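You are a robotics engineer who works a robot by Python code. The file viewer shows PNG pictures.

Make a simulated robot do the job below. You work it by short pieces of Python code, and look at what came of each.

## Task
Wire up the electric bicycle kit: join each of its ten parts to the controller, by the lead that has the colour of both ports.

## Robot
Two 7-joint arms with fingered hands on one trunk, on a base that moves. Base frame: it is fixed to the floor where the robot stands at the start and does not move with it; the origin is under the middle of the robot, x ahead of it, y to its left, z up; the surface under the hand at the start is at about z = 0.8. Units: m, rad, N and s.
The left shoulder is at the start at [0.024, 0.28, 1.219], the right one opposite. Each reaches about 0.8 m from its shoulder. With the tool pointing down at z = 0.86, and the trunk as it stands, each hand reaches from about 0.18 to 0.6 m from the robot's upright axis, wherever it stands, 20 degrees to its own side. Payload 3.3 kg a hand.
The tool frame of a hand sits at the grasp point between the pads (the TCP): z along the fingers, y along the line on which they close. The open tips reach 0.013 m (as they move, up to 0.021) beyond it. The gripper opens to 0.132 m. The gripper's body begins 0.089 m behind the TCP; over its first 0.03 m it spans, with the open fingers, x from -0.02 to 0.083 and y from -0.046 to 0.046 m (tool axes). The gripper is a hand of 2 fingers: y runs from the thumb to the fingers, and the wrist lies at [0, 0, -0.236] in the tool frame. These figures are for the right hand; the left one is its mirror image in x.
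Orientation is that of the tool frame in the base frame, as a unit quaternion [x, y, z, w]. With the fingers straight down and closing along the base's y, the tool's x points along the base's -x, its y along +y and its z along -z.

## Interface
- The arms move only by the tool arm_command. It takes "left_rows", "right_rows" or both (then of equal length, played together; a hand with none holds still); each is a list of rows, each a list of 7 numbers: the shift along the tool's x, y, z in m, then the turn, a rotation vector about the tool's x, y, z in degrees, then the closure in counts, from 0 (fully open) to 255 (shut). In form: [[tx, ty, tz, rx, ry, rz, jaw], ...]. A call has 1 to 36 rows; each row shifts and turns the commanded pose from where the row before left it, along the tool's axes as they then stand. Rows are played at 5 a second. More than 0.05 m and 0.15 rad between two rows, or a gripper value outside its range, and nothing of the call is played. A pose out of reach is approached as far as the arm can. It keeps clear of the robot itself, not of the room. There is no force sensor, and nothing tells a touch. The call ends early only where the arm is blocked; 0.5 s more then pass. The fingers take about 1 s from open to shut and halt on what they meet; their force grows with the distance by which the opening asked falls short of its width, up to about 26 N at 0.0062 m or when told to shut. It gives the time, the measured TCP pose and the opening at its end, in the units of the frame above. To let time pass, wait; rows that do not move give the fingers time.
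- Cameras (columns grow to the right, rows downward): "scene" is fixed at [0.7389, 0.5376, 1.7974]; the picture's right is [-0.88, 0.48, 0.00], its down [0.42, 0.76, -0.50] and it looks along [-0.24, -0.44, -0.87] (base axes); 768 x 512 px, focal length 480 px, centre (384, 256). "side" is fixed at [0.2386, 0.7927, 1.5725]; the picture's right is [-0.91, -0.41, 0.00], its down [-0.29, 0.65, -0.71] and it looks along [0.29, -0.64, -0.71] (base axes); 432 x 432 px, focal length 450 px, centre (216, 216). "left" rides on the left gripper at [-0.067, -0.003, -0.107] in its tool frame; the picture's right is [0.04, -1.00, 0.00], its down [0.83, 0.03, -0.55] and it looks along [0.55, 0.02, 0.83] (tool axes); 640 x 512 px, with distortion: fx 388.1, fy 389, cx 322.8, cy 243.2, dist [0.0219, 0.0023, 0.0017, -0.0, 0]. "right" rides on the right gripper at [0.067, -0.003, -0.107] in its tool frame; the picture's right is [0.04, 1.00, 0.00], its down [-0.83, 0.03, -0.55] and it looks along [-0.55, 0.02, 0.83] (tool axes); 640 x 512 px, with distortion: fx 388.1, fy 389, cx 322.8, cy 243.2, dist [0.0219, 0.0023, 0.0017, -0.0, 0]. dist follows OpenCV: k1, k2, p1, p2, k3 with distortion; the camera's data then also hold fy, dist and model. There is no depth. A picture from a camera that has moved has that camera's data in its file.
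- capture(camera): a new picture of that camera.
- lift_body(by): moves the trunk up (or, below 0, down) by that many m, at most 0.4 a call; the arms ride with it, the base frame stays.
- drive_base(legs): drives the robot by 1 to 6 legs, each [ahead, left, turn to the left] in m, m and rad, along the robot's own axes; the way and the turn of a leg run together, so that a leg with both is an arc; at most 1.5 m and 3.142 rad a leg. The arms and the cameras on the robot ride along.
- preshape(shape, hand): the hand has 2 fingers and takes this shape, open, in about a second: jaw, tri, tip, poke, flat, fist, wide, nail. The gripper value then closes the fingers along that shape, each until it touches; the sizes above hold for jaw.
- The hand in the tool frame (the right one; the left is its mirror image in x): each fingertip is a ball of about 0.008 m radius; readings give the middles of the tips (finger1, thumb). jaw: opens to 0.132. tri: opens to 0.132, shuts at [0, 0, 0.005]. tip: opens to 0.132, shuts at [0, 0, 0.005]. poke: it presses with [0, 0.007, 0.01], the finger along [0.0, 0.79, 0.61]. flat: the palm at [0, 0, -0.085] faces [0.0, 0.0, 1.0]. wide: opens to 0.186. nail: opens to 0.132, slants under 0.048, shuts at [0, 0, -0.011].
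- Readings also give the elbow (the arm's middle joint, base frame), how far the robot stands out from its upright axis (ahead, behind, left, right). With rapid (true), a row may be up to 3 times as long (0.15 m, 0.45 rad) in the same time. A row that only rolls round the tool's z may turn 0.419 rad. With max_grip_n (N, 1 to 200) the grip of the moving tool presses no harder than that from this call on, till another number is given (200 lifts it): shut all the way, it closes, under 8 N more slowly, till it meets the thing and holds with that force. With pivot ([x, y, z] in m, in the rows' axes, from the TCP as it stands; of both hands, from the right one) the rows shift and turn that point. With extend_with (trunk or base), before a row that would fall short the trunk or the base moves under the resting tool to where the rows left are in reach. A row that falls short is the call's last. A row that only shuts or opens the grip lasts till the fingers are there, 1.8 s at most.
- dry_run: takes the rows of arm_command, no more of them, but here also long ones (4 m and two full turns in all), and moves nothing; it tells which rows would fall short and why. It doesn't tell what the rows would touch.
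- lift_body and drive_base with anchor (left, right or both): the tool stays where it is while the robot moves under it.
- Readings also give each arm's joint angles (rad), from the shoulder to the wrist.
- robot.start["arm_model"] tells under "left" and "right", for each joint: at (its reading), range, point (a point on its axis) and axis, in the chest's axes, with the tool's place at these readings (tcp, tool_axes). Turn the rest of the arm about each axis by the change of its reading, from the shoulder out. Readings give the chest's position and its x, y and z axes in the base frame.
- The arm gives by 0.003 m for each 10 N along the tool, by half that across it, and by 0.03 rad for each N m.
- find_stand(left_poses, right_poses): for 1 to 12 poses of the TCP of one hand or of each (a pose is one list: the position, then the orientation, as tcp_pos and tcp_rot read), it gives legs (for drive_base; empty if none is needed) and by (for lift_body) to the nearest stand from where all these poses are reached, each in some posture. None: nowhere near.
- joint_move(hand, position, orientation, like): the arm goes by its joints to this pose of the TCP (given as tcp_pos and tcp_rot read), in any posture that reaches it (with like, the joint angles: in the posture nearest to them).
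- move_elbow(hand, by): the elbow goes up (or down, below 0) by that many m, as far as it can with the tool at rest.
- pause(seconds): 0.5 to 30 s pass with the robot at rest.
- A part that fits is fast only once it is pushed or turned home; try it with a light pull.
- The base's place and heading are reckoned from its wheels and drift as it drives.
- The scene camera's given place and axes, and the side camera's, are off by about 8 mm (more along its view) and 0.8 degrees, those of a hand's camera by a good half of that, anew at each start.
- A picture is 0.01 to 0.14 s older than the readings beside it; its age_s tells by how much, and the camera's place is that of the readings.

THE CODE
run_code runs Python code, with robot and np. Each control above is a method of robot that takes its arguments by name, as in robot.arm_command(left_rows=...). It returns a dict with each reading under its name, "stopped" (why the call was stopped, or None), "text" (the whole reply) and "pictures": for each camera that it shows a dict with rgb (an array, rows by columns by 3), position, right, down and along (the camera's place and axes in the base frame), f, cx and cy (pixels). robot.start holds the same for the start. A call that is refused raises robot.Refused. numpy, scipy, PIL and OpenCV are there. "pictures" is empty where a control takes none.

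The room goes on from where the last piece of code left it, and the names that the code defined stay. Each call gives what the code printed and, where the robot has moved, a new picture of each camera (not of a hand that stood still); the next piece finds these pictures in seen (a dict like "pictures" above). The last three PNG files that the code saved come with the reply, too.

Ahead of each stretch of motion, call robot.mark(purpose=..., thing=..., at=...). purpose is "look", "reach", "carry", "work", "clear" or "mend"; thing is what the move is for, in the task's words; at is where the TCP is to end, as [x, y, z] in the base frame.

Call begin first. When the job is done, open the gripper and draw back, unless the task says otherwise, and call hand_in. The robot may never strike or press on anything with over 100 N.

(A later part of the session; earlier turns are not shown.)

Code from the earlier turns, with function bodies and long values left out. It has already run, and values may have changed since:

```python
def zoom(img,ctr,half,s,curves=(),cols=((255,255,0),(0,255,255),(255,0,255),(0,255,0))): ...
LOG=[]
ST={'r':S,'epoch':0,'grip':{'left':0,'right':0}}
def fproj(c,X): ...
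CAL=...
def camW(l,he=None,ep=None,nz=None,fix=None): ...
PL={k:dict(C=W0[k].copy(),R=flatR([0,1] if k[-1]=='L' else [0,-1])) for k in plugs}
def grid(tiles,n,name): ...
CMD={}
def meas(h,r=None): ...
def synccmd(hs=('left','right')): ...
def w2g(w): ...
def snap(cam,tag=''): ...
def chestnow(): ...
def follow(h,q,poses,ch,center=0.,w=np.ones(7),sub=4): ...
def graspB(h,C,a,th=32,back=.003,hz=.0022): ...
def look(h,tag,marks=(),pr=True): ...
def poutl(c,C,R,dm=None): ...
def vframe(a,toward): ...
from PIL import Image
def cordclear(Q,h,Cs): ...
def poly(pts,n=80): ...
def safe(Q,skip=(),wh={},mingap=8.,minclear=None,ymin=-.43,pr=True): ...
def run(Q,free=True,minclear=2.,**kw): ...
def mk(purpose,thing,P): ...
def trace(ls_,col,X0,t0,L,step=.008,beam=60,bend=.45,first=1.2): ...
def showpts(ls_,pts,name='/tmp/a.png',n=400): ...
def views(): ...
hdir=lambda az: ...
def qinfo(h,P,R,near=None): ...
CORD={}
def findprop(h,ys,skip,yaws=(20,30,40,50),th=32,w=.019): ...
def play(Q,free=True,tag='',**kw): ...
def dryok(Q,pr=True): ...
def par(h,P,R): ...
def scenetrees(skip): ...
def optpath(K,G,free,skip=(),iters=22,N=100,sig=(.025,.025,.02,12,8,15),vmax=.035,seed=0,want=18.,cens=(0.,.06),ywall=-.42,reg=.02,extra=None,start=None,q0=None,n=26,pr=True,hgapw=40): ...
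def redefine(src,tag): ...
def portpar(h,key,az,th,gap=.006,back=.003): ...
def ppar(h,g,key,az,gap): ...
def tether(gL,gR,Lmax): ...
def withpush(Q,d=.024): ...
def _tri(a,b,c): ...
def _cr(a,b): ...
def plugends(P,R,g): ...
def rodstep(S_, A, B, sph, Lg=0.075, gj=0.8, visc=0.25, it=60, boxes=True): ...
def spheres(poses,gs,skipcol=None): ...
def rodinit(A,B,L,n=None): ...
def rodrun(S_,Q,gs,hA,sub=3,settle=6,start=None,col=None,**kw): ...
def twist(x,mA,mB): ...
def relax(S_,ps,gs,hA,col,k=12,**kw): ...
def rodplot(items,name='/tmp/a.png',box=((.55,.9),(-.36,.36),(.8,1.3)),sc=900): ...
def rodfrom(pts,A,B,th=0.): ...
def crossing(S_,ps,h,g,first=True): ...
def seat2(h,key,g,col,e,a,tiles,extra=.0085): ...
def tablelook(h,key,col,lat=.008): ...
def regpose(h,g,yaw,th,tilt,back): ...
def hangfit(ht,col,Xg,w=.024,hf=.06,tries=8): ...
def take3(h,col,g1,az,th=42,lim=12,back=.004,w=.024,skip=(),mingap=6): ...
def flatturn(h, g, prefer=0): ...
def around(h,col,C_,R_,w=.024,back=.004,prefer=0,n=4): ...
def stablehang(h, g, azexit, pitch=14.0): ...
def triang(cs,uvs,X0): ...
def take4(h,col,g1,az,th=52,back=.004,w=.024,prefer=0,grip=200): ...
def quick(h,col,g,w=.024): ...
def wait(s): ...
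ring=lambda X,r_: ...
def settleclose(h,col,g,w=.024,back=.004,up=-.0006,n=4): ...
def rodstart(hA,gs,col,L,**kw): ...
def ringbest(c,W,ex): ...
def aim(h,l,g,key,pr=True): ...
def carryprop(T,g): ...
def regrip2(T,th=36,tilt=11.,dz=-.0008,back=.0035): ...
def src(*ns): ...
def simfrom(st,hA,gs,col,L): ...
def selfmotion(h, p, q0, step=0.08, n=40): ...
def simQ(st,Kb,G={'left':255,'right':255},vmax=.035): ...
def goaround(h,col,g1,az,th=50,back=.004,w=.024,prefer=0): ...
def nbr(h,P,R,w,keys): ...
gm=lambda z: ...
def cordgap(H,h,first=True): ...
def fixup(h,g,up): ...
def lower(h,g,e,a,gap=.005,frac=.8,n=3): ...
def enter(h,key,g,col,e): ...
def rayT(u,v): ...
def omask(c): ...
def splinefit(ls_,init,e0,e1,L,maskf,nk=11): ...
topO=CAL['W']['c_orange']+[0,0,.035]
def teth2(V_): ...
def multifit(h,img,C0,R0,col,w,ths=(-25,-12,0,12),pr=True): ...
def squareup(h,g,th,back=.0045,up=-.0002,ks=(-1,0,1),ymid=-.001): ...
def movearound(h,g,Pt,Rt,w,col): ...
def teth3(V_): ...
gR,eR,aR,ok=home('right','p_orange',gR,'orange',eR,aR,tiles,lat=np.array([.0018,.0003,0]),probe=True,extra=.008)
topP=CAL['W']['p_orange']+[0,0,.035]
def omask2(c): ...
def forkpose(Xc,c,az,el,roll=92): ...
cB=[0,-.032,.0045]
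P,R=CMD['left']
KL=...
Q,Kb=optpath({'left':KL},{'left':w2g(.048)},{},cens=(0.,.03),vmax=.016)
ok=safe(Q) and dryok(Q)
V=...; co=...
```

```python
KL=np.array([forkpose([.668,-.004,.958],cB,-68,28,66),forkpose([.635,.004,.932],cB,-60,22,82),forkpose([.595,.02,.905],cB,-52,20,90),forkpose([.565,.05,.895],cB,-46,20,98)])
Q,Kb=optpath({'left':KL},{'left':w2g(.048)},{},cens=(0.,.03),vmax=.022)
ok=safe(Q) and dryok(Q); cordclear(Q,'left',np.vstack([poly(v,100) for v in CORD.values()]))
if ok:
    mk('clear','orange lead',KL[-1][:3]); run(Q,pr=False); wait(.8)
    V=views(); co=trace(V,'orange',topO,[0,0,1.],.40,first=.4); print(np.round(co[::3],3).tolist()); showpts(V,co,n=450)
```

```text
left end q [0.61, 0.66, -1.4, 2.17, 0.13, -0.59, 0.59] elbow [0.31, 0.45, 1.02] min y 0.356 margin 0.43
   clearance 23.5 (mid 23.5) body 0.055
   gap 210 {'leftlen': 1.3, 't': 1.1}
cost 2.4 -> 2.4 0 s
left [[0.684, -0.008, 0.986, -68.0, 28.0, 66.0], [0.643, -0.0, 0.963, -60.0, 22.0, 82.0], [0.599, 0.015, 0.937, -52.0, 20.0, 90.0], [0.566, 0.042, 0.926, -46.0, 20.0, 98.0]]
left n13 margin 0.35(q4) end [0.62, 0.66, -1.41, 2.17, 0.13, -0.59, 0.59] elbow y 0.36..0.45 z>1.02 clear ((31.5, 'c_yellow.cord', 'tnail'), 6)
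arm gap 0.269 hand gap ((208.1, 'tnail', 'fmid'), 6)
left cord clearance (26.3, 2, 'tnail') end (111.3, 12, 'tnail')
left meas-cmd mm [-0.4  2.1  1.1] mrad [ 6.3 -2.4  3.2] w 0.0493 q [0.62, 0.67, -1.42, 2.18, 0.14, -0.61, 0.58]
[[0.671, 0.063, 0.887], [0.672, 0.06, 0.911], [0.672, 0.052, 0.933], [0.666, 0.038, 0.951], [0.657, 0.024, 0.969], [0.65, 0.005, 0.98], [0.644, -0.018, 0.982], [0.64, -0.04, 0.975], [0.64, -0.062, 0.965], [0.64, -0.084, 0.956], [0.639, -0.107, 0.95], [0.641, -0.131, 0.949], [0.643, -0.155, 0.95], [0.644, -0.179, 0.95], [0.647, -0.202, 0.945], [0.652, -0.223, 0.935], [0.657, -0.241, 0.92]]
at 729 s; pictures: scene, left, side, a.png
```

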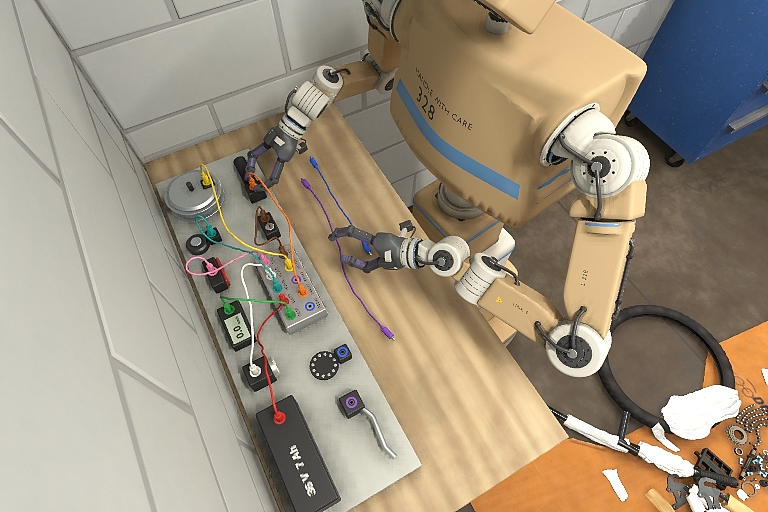

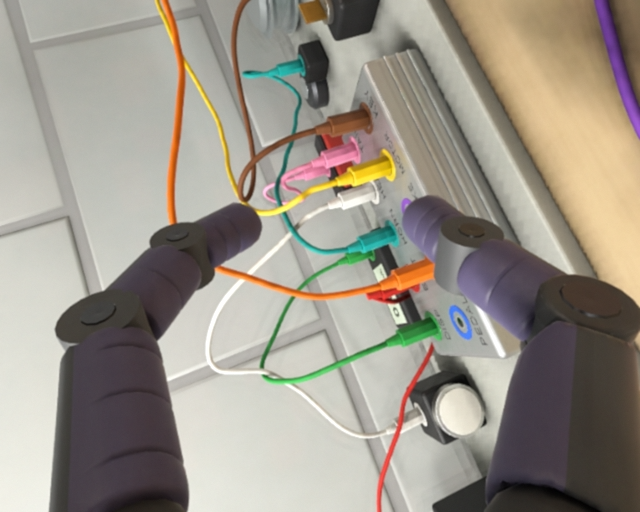

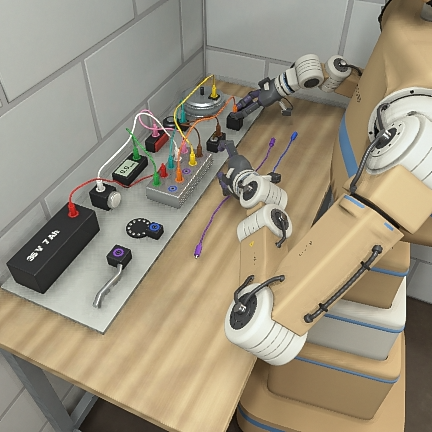

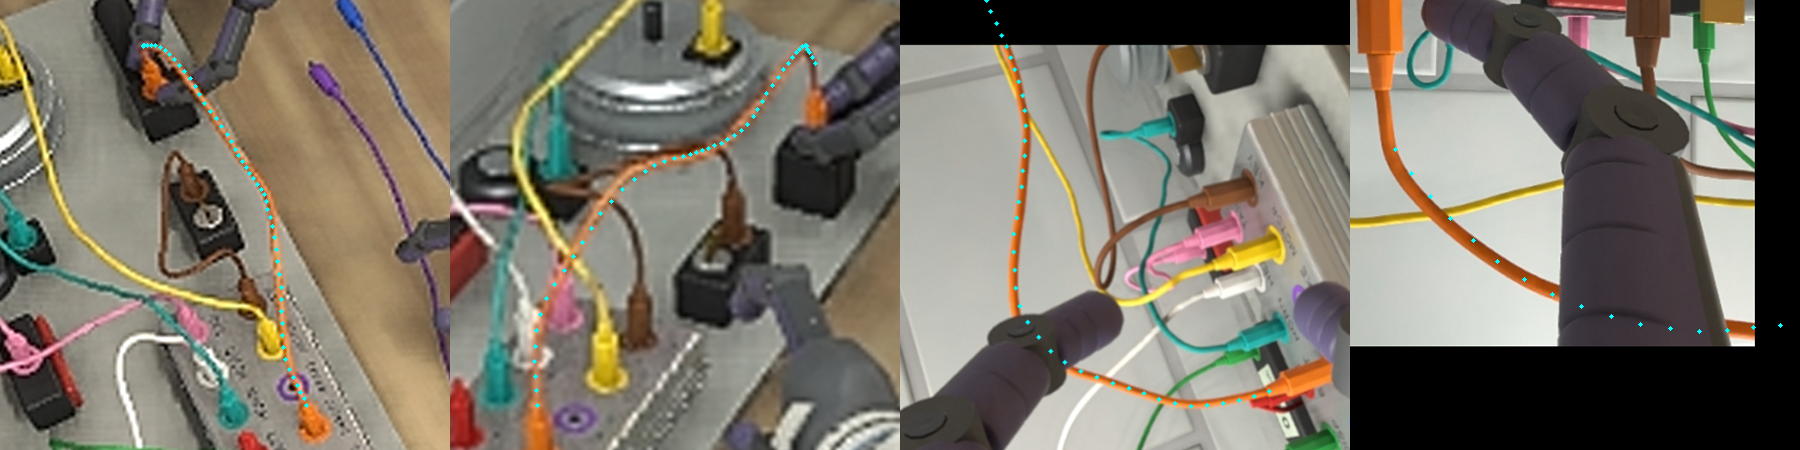

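```python
CORD['orange']=np.vstack([co,[[.6585,-.255,.90],topP]])
Image.fromarray(np.hstack([gm(zoom(V[3]['c']['rgb'],(327,184),(38,16),12)),zoom(V[2]['c']['rgb'],(415,272),(38,16),12)])).save('/tmp/a.png')
g1=PL['blue_L']; sk=('blue_L',)
for th in(32,38,44):
    Pg,Rg=graspB('right',g1['C'],g1['R'][:,2],th,.0035,.0002); qi=qinfo('right',Pg,Rg); print(th,np.round(par('right',Pg,Rg),3),qi)
    M_=selfmotion('right',par('right',Pg,Rg),qi[0])
    for r_ in M_[::4]: print('    ',np.round(r_[:7],2).tolist(),'m %.2f'%r_[7],np.round(r_[8:],3).tolist())
findprop('right',np.arange(.13,.2,.01),sk,yaws=(30,36,42,48))
```

```text
32 [ 0.486 -0.001  0.809 90.    32.     0.   ] ([0.3, 0.7, -0.9, 1.9, -0.7, -0.2, 2.1], 0.6, [0.38, -0.43, 0.99])
     [1.32, 0.54, -2.52, 1.92, 0.43, -0.1, 2.57] m 0.04 [0.528, -0.379, 1.128]
     [1.22, 0.64, -2.31, 1.93, 0.25, -0.08, 2.5] m 0.25 [0.51, -0.403, 1.11]
     [1.09, 0.72, -2.1, 1.93, 0.08, -0.08, 2.43] m 0.47 [0.491, -0.421, 1.092]
     [0.94, 0.76, -1.87, 1.93, -0.07, -0.08, 2.37] m 0.58 [0.47, -0.433, 1.073]
     [0.79, 0.78, -1.64, 1.93, -0.22, -0.08, 2.3] m 0.58 [0.449, -0.44, 1.054]
     [0.63, 0.78, -1.41, 1.93, -0.37, -0.1, 2.24] m 0.59 [0.428, -0.442, 1.035]
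     [0.48, 0.75, -1.18, 1.92, -0.52, -0.12, 2.18] m 0.59 [0.406, -0.439, 1.016]
     [0.34, 0.69, -0.96, 1.91, -0.67, -0.15, 2.12] m 0.60 [0.383, -0.431, 0.996]
     [0.2, 0.58, -0.69, 1.89, -0.88, -0.2, 2.04] m 0.58 [0.354, -0.411, 0.972]
     [0.11, 0.47, -0.49, 1.87, -1.06, -0.26, 1.97] m 0.41 [0.333, -0.388, 0.955]
     [0.04, 0.33, -0.3, 1.85, -1.24, -0.33, 1.91] m 0.22 [0.314, -0.358, 0.94]
     [0.01, 0.19, -0.11, 1.81, -1.43, -0.42, 1.85] m 0.04 [0.301, -0.324, 0.931]
38 [ 0.486 -0.001  0.809 90.    38.     0.   ] ([0.5, 0.7, -1.1, 2.0, -0.7, -0.3, 2.2], 0.54, [0.4, -0.43, 1.01])
     [1.41, 0.49, -2.53, 1.99, 0.32, -0.22, 2.66] m 0.03 [0.54, -0.364, 1.148]
     [1.3, 0.6, -2.33, 1.99, 0.15, -0.2, 2.59] m 0.24 [0.523, -0.391, 1.128]
     [1.17, 0.68, -2.11, 1.99, -0.02, -0.2, 2.52] m 0.45 [0.504, -0.41, 1.106]
     [1.02, 0.73, -1.89, 1.99, -0.18, -0.2, 2.46] m 0.52 [0.485, -0.423, 1.084]
     [0.87, 0.75, -1.66, 1.99, -0.32, -0.22, 2.4] m 0.53 [0.464, -0.431, 1.063]
     [0.71, 0.75, -1.43, 1.98, -0.47, -0.23, 2.35] m 0.53 [0.443, -0.433, 1.041]
     [0.55, 0.72, -1.2, 1.97, -0.61, -0.26, 2.29] m 0.54 [0.42, -0.431, 1.02]
     [0.38, 0.65, -0.92, 1.96, -0.81, -0.3, 2.22] m 0.55 [0.392, -0.42, 0.993]
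     [0.25, 0.56, -0.71, 1.94, -0.97, -0.34, 2.15] m 0.49 [0.368, -0.403, 0.973]
     [0.16, 0.44, -0.51, 1.93, -1.15, -0.4, 2.09] m 0.32 [0.346, -0.379, 0.954]
     [0.09, 0.3, -0.32, 1.9, -1.33, -0.47, 2.03] m 0.14 [0.326, -0.348, 0.94]
44 [ 0.486 -0.001  0.81  90.    44.     0.   ] ([0.7, 0.7, -1.3, 2.0, -0.7, -0.4, 2.4], 0.49, [0.45, -0.42, 1.04])
     [1.5, 0.41, -2.55, 2.03, 0.22, -0.31, 2.79] m 0.02 [0.551, -0.342, 1.171]
     [1.4, 0.53, -2.35, 2.03, 0.04, -0.3, 2.72] m 0.22 [0.537, -0.371, 1.148]
     [1.26, 0.62, -2.14, 2.03, -0.13, -0.3, 2.65] m 0.35 [0.521, -0.393, 1.123]
     [1.12, 0.67, -1.92, 2.03, -0.28, -0.31, 2.59] m 0.41 [0.502, -0.408, 1.098]
     [0.96, 0.7, -1.69, 2.03, -0.43, -0.33, 2.54] m 0.47 [0.482, -0.416, 1.074]
     [0.8, 0.71, -1.46, 2.02, -0.58, -0.35, 2.48] m 0.49 [0.461, -0.42, 1.05]
     [0.61, 0.67, -1.18, 2.01, -0.76, -0.38, 2.41] m 0.51 [0.434, -0.416, 1.02]
     [0.46, 0.61, -0.96, 2.0, -0.92, -0.42, 2.35] m 0.52 [0.41, -0.407, 0.997]
     [0.33, 0.52, -0.75, 1.98, -1.08, -0.47, 2.29] m 0.38 [0.387, -0.39, 0.975]
     [0.23, 0.41, -0.54, 1.96, -1.26, -0.53, 2.24] m 0.21 [0.364, -0.366, 0.956]
     [0.16, 0.27, -0.35, 1.94, -1.44, -0.6, 2.18] m 0.03 [0.343, -0.336, 0.941]
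(np.float64(0.16), 48, (3.4, 'ctrl', 'fknuck'), 25, ([0.6, -0.0, -1.5, 1.4, 0.6, -0.9, 2.0], 0.36))
(np.float64(0.17), 42, (4.6, 'ctrl', 'flink'), 13, ([0.6, -0.0, -1.4, 1.4, 0.4, -0.8, 2.0], 0.39))
(np.float64(0.17), 48, (8.0, 'ctrl', 'flink'), 15, ([0.6, -0.1, -1.5, 1.3, 0.6, -0.9, 2.0], 0.32))
at 729 s; pictures: a.png
```

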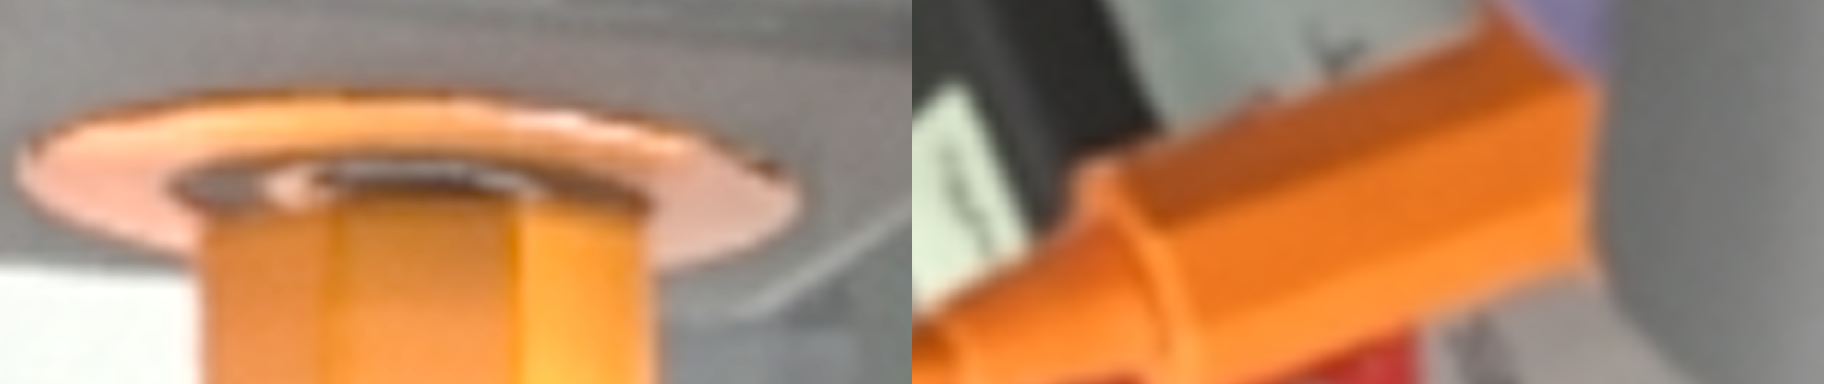

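```python
lr=look('right','x',pr=False); gR=multifit('right',lr['c']['rgb'],gR['C'],gR['R'],'orange',.024,ths=(-6,0,6)); e,a=aim('right',lr,gR,'p_orange'); print(ST['r']['right_fingertips'])
t=[zoom(lr['c']['rgb'],(327,222),(50,65),6)]
W=CAL['W']['c_orange']
for l in [x for x in LOG if x['cam']=='side'][-1:]+[x for x in LOG if x['cam']=='scene'][-1:]:
    c=camW(l); t.append(zoom(c['rgb'],fproj(c,W+[0,0,.013]),(12.5,16.25),24,[poutl(c,W+[0,0,.013],vframe([0,0,-1.],W-c['position']))[::4]]))
grid(t,3,'/tmp/a.png')
```

```text
up -2.8 side -0.1 along 4.1 theta 42.6 yaw -3.2 roll -0.6 (79/97)
up -2.3 side -0.1 along 3.7 theta 51.9 yaw -3.4 roll 0.2 (79/93)
up -2.4 side -0.1 along 3.8 theta 51.3 yaw -3.4 roll -0.0 (78/93)
up -2.3 side -0.1 along 3.7 theta 51.2 yaw -3.4 roll 0.0 (76/93)
tip-port mm [ 7.9  0.5 -7.9] tilt deg [10.4 -1.8] ring 22 [1.  2.8 2.8] marks []
[[-0.0001, 0.0201, 0.0046], [0.0003, -0.0215, 0.004]]
at 729 s; pictures: a.png
```

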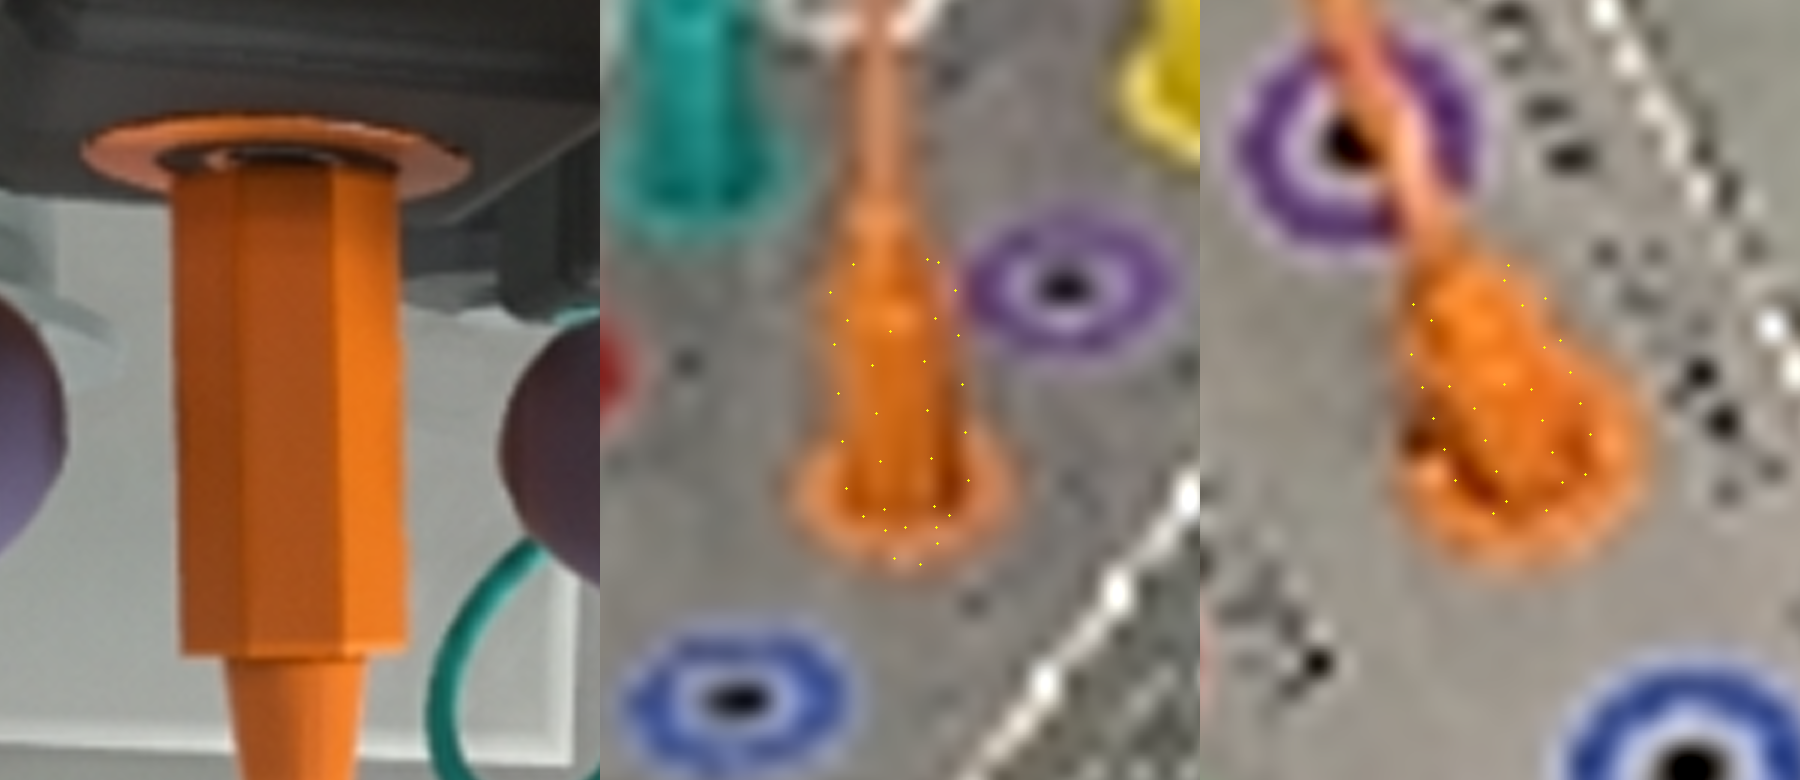

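```python
def reseat(h,key,d0,lat=(0,0,0),push=.0115,w=.024,pull=.0038):
    P,R=CMD[h]; P1=P+d0; mk('mend',key[2:]+' lead',P1); lat=np.array(lat)
    play({h:[(P1,R,w2g(.016)),(P1,R,w2g(.012)),(P1,R,255.)]},free=False,max_grip_n=200); off0=meas(h)[0]-P1; la=snap(h)
    play({h:[(P1+lat*.5-[0,0,.005],R,255.),(P1+lat-[0,0,push],R,255.)]},free=False); lb_=snap(h); lag=meas(h)[0]-CMD[h][0]-off0; P=CMD[h][0]
    play({h:[(P+lag*[.3,.3,.65],R,255.),(P+lag*[.5,.5,1]+[0,0,pull],R,255.)]},free=False); lc=snap(h); print('lag',np.round(lag*1e3,1),'pull',np.round((meas(h)[0]-CMD[h][0]-off0)*1e3,1))
    grid([gm(zoom(l['c']['rgb'],(327,182),(38,20),8)) for l in(la,lb_,lc)],3,'/tmp/a.png')
reseat('right','p_orange',hdir(10)*.0008+[0,0,.001],lat=hdir(10)*.0008)
```

```text
right meas-cmd mm [-1.5  0.5  0.7] mrad [0.9 0.1 2.7] w 0.0134 q [-0.28, 0.32, 0.11, 2.29, -0.45, -1.0, -0.94]
right meas-cmd mm [0.4 0.9 8.2] mrad [  1.1 -13.4   0. ] w 0.0138 q [-0.3, 0.3, 0.11, 2.27, -0.39, -0.97, -1.01]
right meas-cmd mm [-0.  -0.1 -1.1] mrad [-2.2  4.3 -0.9] w 0.0137 q [-0.28, 0.32, 0.11, 2.29, -0.45, -1.0, -0.94]
lag [1.9 0.5 7.5] pull [ 1.5 -0.6 -1.8]
at 732 s; pictures: scene, right, side, a.png
```

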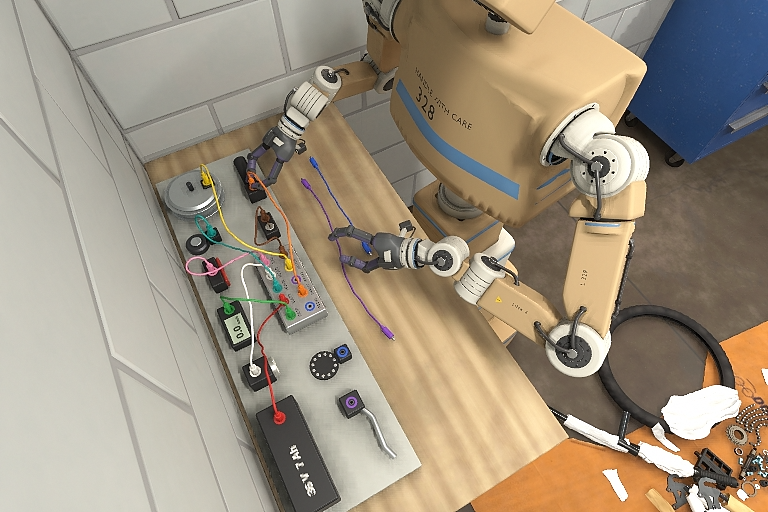

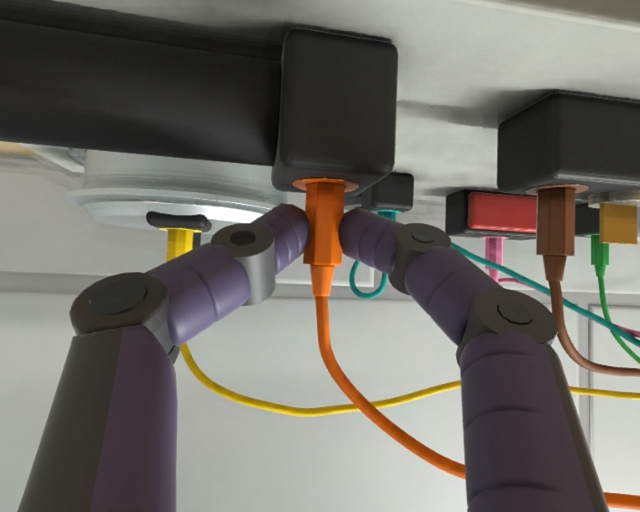

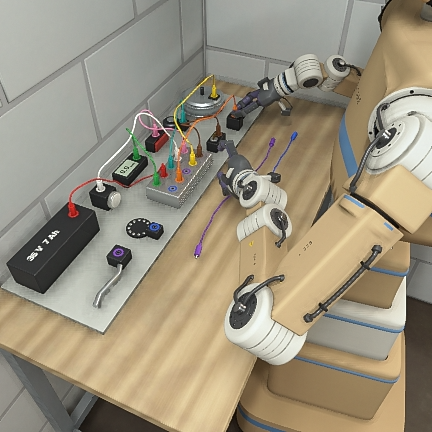

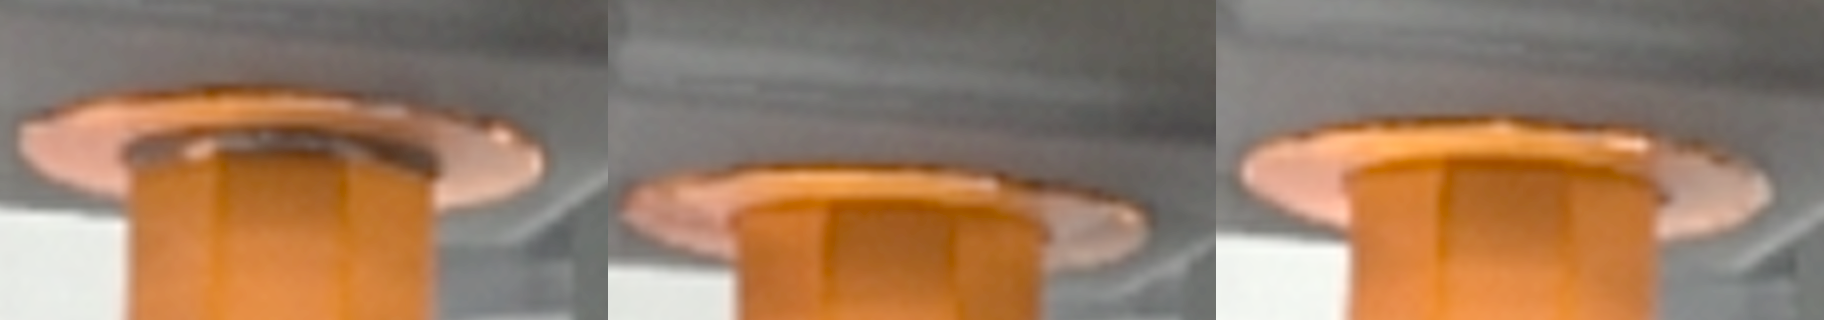

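```python
P,R=CMD['right']; P=P-[0,0,.002]; mk('clear','orange lead',P); play({'right':[(P,R,255.),(P,R,w2g(.024))]},free=False); synccmd(); q_=snap('right'); Image.fromarray(gm(zoom(q_['c']['rgb'],(327,184),(38,16),12))).save('/tmp/a.png')
g1=PL['blue_L']; Pg,Rg=graspB('right',g1['C'],g1['R'][:,2],34,.0035,.0002); hv=par('right',Pg-Rg[:,2]*.012+[0,0,.022],Rg)
l0=par('left',*CMD['left']); r0=par('right',*CMD['right'])
KR=np.array([r0+[-.018,-.003,.004,0,-1,0],[.625,-.225,.885,18,22,172],[.585,-.14,.90,42,20,125],[.53,-.065,.895,70,26,55],hv])
KL=np.array([l0+[.002,.004,0,0,0,4],[.578,.06,.915,-42,24,122],[.595,.08,.90,-36,29,150],[.608,.09,.888,-31,33,172],[.612,.092,.884,-29,34,180]])
Q,Kb=optpath({'left':KL,'right':KR},{'left':[w2g(.046),w2g(.04),w2g(.032),w2g(.026),w2g(.024)],'right':[w2g(.024),w2g(.022),w2g(.02),w2g(.0175),w2g(.0175)]},{'right':[1,2,3]},iters=26,reg=.1,cens=(0.,.02),ywall=-.41)
safe(Q,ymin=-.445,cen=.01); print(dryok(Q)); print(np.round(follow('right',np.array(ST['r']['right_joint angles']),Q['right'],chestnow())[:,9],2))
```

```text
right meas-cmd mm [-0.8  0.9  0.1] mrad [0.7 1.9 2.7] w 0.0238 q [-0.28, 0.31, 0.11, 2.28, -0.44, -1.0, -0.96]
left end q [0.84, 0.6, -1.54, 2.08, 0.03, -0.96, -0.46] elbow [0.36, 0.44, 1.04] min y 0.444 margin 0.43
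   clearance 25.3 (mid 26.4) body 0.059
right end q [0.13, 0.48, -0.42, 2.0, -1.19, -0.31, 2.13] elbow [0.34, -0.39, 0.96] min y -0.410 margin 0.26
   clearance 8.6 (mid 19.7) body 0.075
   gap 87 {'leftlen': 1.1, 'rightlen': 3.1, 'rightlim': 0.2, 't': 2.2}
cost 20.4 -> 6.8 15 s
left [[0.568, 0.048, 0.928, -46.0, 20.0, 102.0], [0.578, 0.06, 0.915, -42.0, 24.0, 122.0], [0.595, 0.08, 0.9, -36.0, 29.0, 150.0], [0.608, 0.09, 0.888, -31.0, 33.0, 172.0], [0.612, 0.092, 0.884, -29.0, 34.0, 180.0]]
right [[0.639, -0.26, 0.873, 10.0, 36.0, 180.0], [0.619, -0.224, 0.882, 19.0, 25.0, 164.0], [0.584, -0.142, 0.896, 40.0, 22.0, 123.0], [0.535, -0.052, 0.89, 61.0, 27.0, 56.0], [0.486, -0.011, 0.838, 90.0, 34.0, 0.0]]
left n24 margin 0.35(q4) end [0.86, 0.6, -1.57, 2.08, 0.04, -0.96, -0.44] elbow y 0.44..0.46 z>1.02 clear ((24.2, 'ctrl', 'tnail'), 23)
right n24 margin 0.18(q4) end [0.11, 0.44, -0.37, 2.0, -1.24, -0.33, 2.12] elbow y -0.40..-0.36 z>0.95 clear ((7.1, 'p_orange', 'tball'), 0)
arm gap 0.147 hand gap ((86.9, 'fmid', 'fnail'), 19)
True
[-0.38 -0.36 -0.36 -0.36 -0.37 -0.38 -0.38 -0.39 -0.39 -0.39 -0.39 -0.39 -0.39 -0.39 -0.39 -0.39 -0.39 -0.39 -0.39 -0.39 -0.39 -0.38 -0.38 -0.38]
at 734 s; pictures: scene, right, side, a.png
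```

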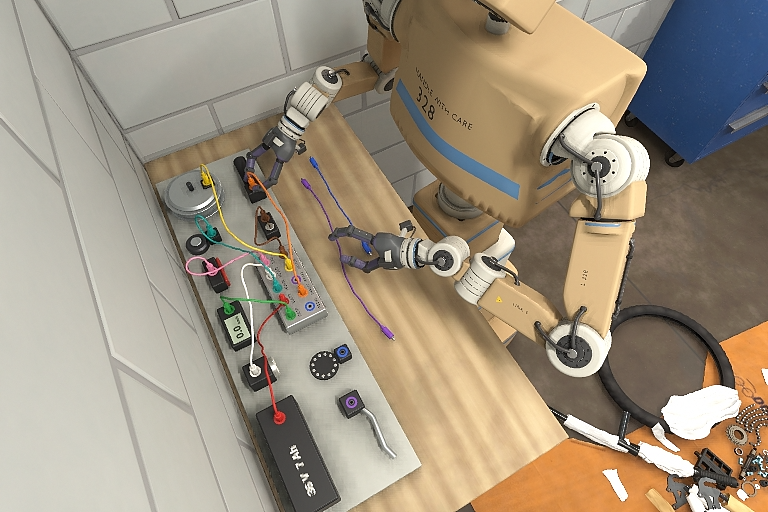

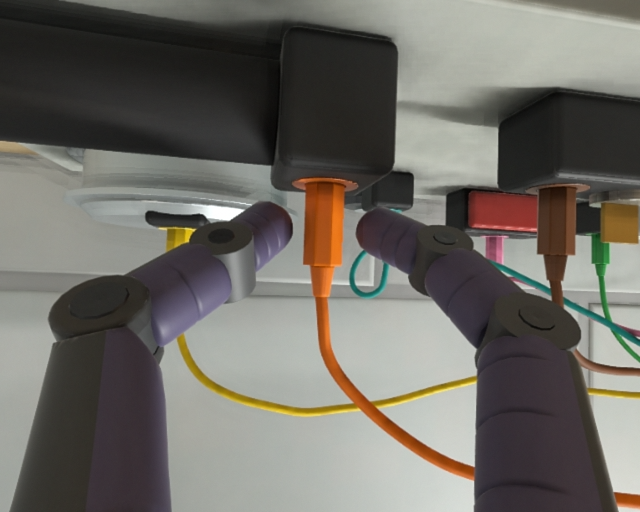

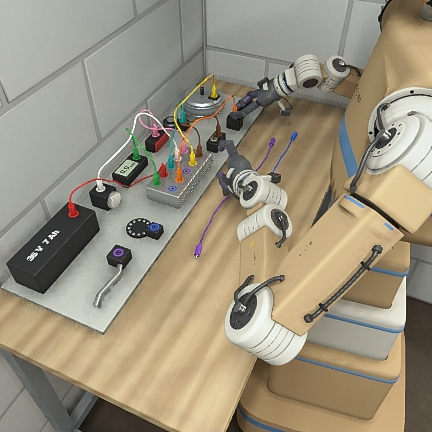

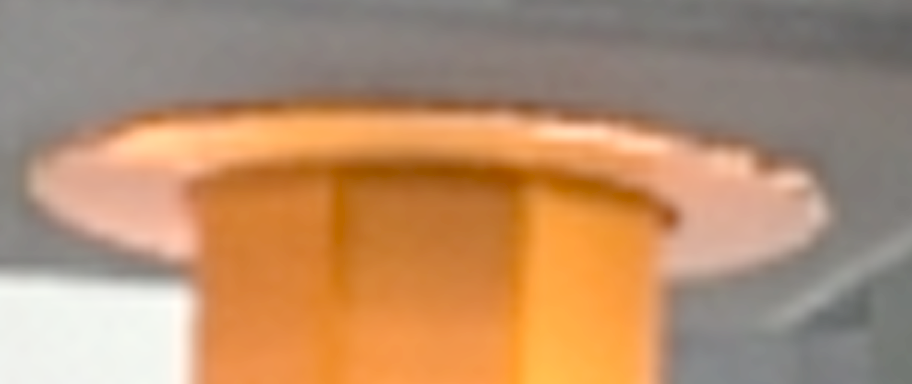

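```python
mk('reach','blue lead',hv[:3]); run(Q,ymin=-.445,cen=.01,pr=False); print(ST['r']['right_elbow'])
ll=look('left','x'); c=camW(ll)
t=[zoom(c['rgb'],fproj(c,CAL['W'][k]+[0,0,.003]),(26,16),12) for k in('c_orange','c_yellow','c_brown','c_green','c_red','c_teal')]; grid(t,3,'/tmp/b.png')
l,g1=tablelook('right','blue_L','blue'); print(np.round(g1['C']-PL['blue_L']['C'],4))
```

```text
left meas-cmd mm [ 0.4  1.1 -1.9] mrad [-3.   6.5  2.2] w 0.024 q [0.87, 0.6, -1.58, 2.09, 0.04, -0.97, -0.43]
right meas-cmd mm [0.  0.4 0.3] mrad [-3.3 -3.8  1.2] w 0.0168 q [0.11, 0.47, -0.4, 2.03, -1.21, -0.33, 2.13]
[0.3346, -0.392, 0.9564]
left marks [] [] err 0 nz [0. 0. 0. 0. 0. 0.]
blue C [0.4863 0.0032 0.8052] axis [-0.01  1.    0.  ] 110/139 col 1.00
[ 0.0005 -0.003  -0.0013]
at 739 s; pictures: scene, right, left, side, b.png, a.png
```

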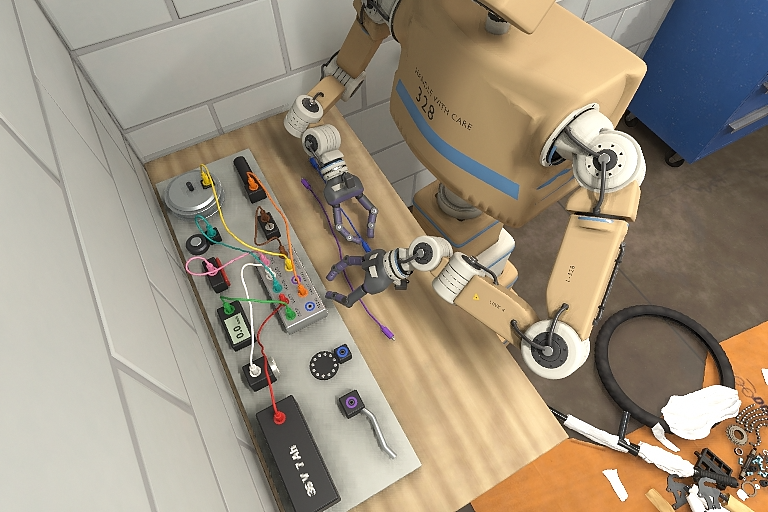

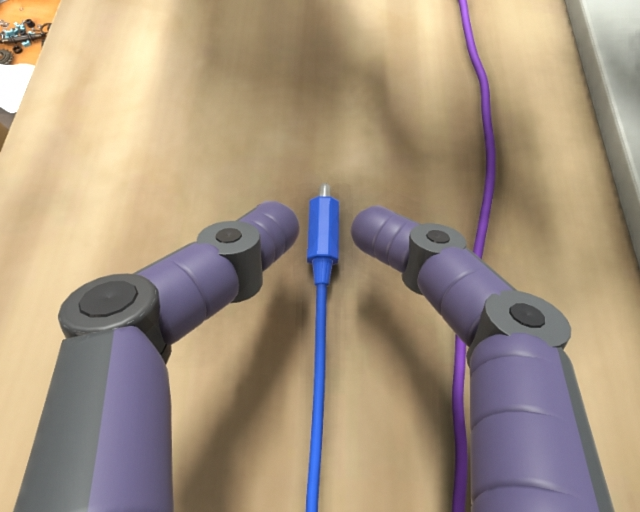

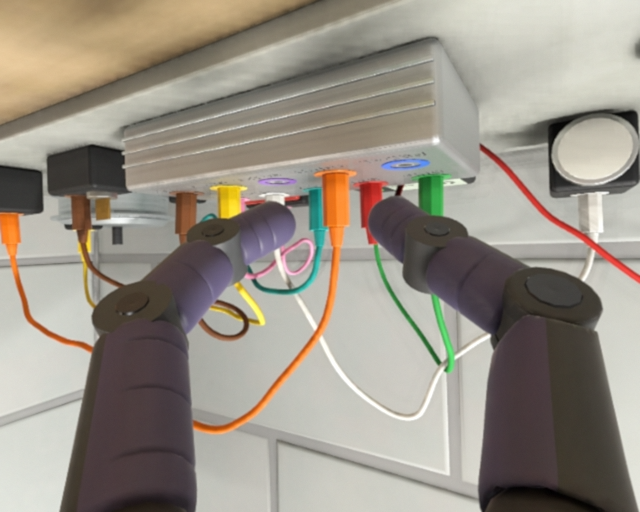

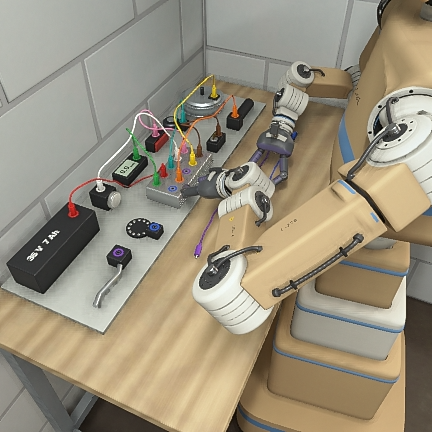

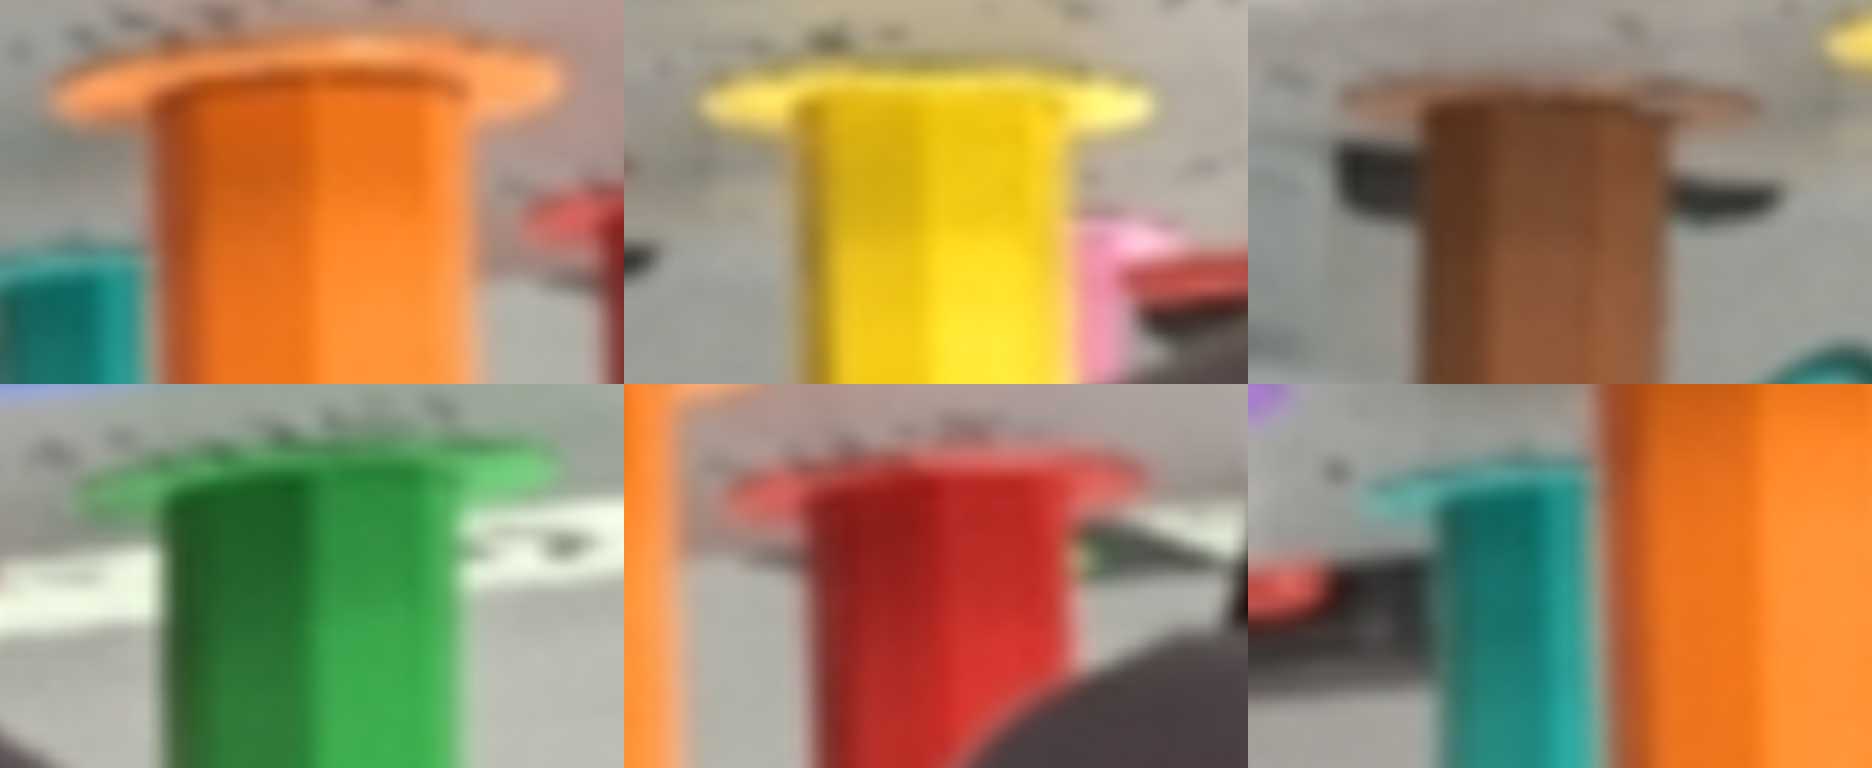

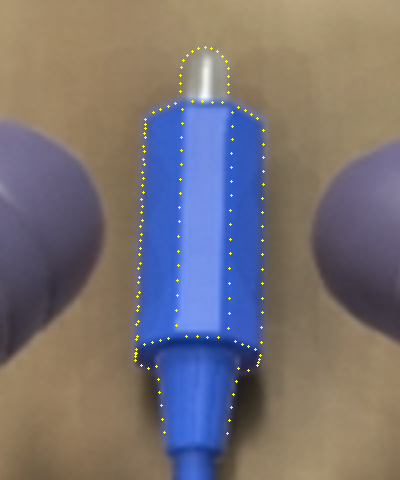

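```python
for cam in ('scene','side'):
    p=robot.capture(camera=cam)['pictures'][cam]; Image.fromarray(p['rgb']).resize((p['rgb'].shape[1]*2,p['rgb'].shape[0]*2),Image.LANCZOS).save('/tmp/%s.png'%cam)
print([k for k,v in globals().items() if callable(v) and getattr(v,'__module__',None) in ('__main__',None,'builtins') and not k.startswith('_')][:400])
```

```text
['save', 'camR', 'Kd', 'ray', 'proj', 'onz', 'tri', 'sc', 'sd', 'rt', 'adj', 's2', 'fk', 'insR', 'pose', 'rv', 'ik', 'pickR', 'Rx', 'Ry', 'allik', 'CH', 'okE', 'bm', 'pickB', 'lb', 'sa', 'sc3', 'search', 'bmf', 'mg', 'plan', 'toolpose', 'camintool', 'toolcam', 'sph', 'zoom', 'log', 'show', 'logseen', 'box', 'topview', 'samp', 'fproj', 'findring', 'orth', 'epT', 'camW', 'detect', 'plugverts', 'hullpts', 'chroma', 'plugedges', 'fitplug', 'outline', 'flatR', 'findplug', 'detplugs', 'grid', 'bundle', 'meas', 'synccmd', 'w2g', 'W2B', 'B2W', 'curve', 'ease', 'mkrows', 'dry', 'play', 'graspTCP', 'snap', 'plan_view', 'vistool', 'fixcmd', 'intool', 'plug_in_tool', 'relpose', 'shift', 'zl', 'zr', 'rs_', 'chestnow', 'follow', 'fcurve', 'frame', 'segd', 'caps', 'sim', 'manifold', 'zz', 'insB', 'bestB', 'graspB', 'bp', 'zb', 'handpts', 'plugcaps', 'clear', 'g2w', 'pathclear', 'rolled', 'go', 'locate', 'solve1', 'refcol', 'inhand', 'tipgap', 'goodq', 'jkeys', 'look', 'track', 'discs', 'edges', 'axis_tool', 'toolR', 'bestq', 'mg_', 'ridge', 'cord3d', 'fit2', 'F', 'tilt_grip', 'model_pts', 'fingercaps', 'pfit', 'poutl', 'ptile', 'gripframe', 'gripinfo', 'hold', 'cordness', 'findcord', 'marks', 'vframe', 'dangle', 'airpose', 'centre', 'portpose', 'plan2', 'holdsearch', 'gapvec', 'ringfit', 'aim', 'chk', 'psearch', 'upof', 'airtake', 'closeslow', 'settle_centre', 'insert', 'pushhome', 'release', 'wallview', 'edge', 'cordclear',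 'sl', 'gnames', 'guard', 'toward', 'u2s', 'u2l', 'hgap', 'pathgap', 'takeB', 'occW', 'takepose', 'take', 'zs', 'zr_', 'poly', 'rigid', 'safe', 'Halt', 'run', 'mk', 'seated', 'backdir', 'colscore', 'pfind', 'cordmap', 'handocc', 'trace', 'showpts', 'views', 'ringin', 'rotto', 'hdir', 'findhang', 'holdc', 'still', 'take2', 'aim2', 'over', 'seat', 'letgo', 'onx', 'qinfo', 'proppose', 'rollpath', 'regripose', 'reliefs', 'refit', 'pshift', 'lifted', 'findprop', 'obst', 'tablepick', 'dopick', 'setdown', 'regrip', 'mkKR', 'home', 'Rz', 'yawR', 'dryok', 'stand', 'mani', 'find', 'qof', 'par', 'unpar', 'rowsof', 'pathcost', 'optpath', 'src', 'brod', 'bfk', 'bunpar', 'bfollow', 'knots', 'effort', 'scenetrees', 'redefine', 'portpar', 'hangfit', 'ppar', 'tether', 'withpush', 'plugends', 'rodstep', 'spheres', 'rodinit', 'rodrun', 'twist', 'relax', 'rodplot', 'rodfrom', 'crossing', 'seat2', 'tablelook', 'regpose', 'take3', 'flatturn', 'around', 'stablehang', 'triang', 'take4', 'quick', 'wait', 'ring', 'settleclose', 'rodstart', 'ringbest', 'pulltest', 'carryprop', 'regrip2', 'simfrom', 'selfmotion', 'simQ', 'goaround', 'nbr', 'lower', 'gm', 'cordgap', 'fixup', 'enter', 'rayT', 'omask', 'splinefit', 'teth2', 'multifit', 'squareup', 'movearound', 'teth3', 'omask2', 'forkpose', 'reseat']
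at 739 s; pictures: scene.png, side.png
```

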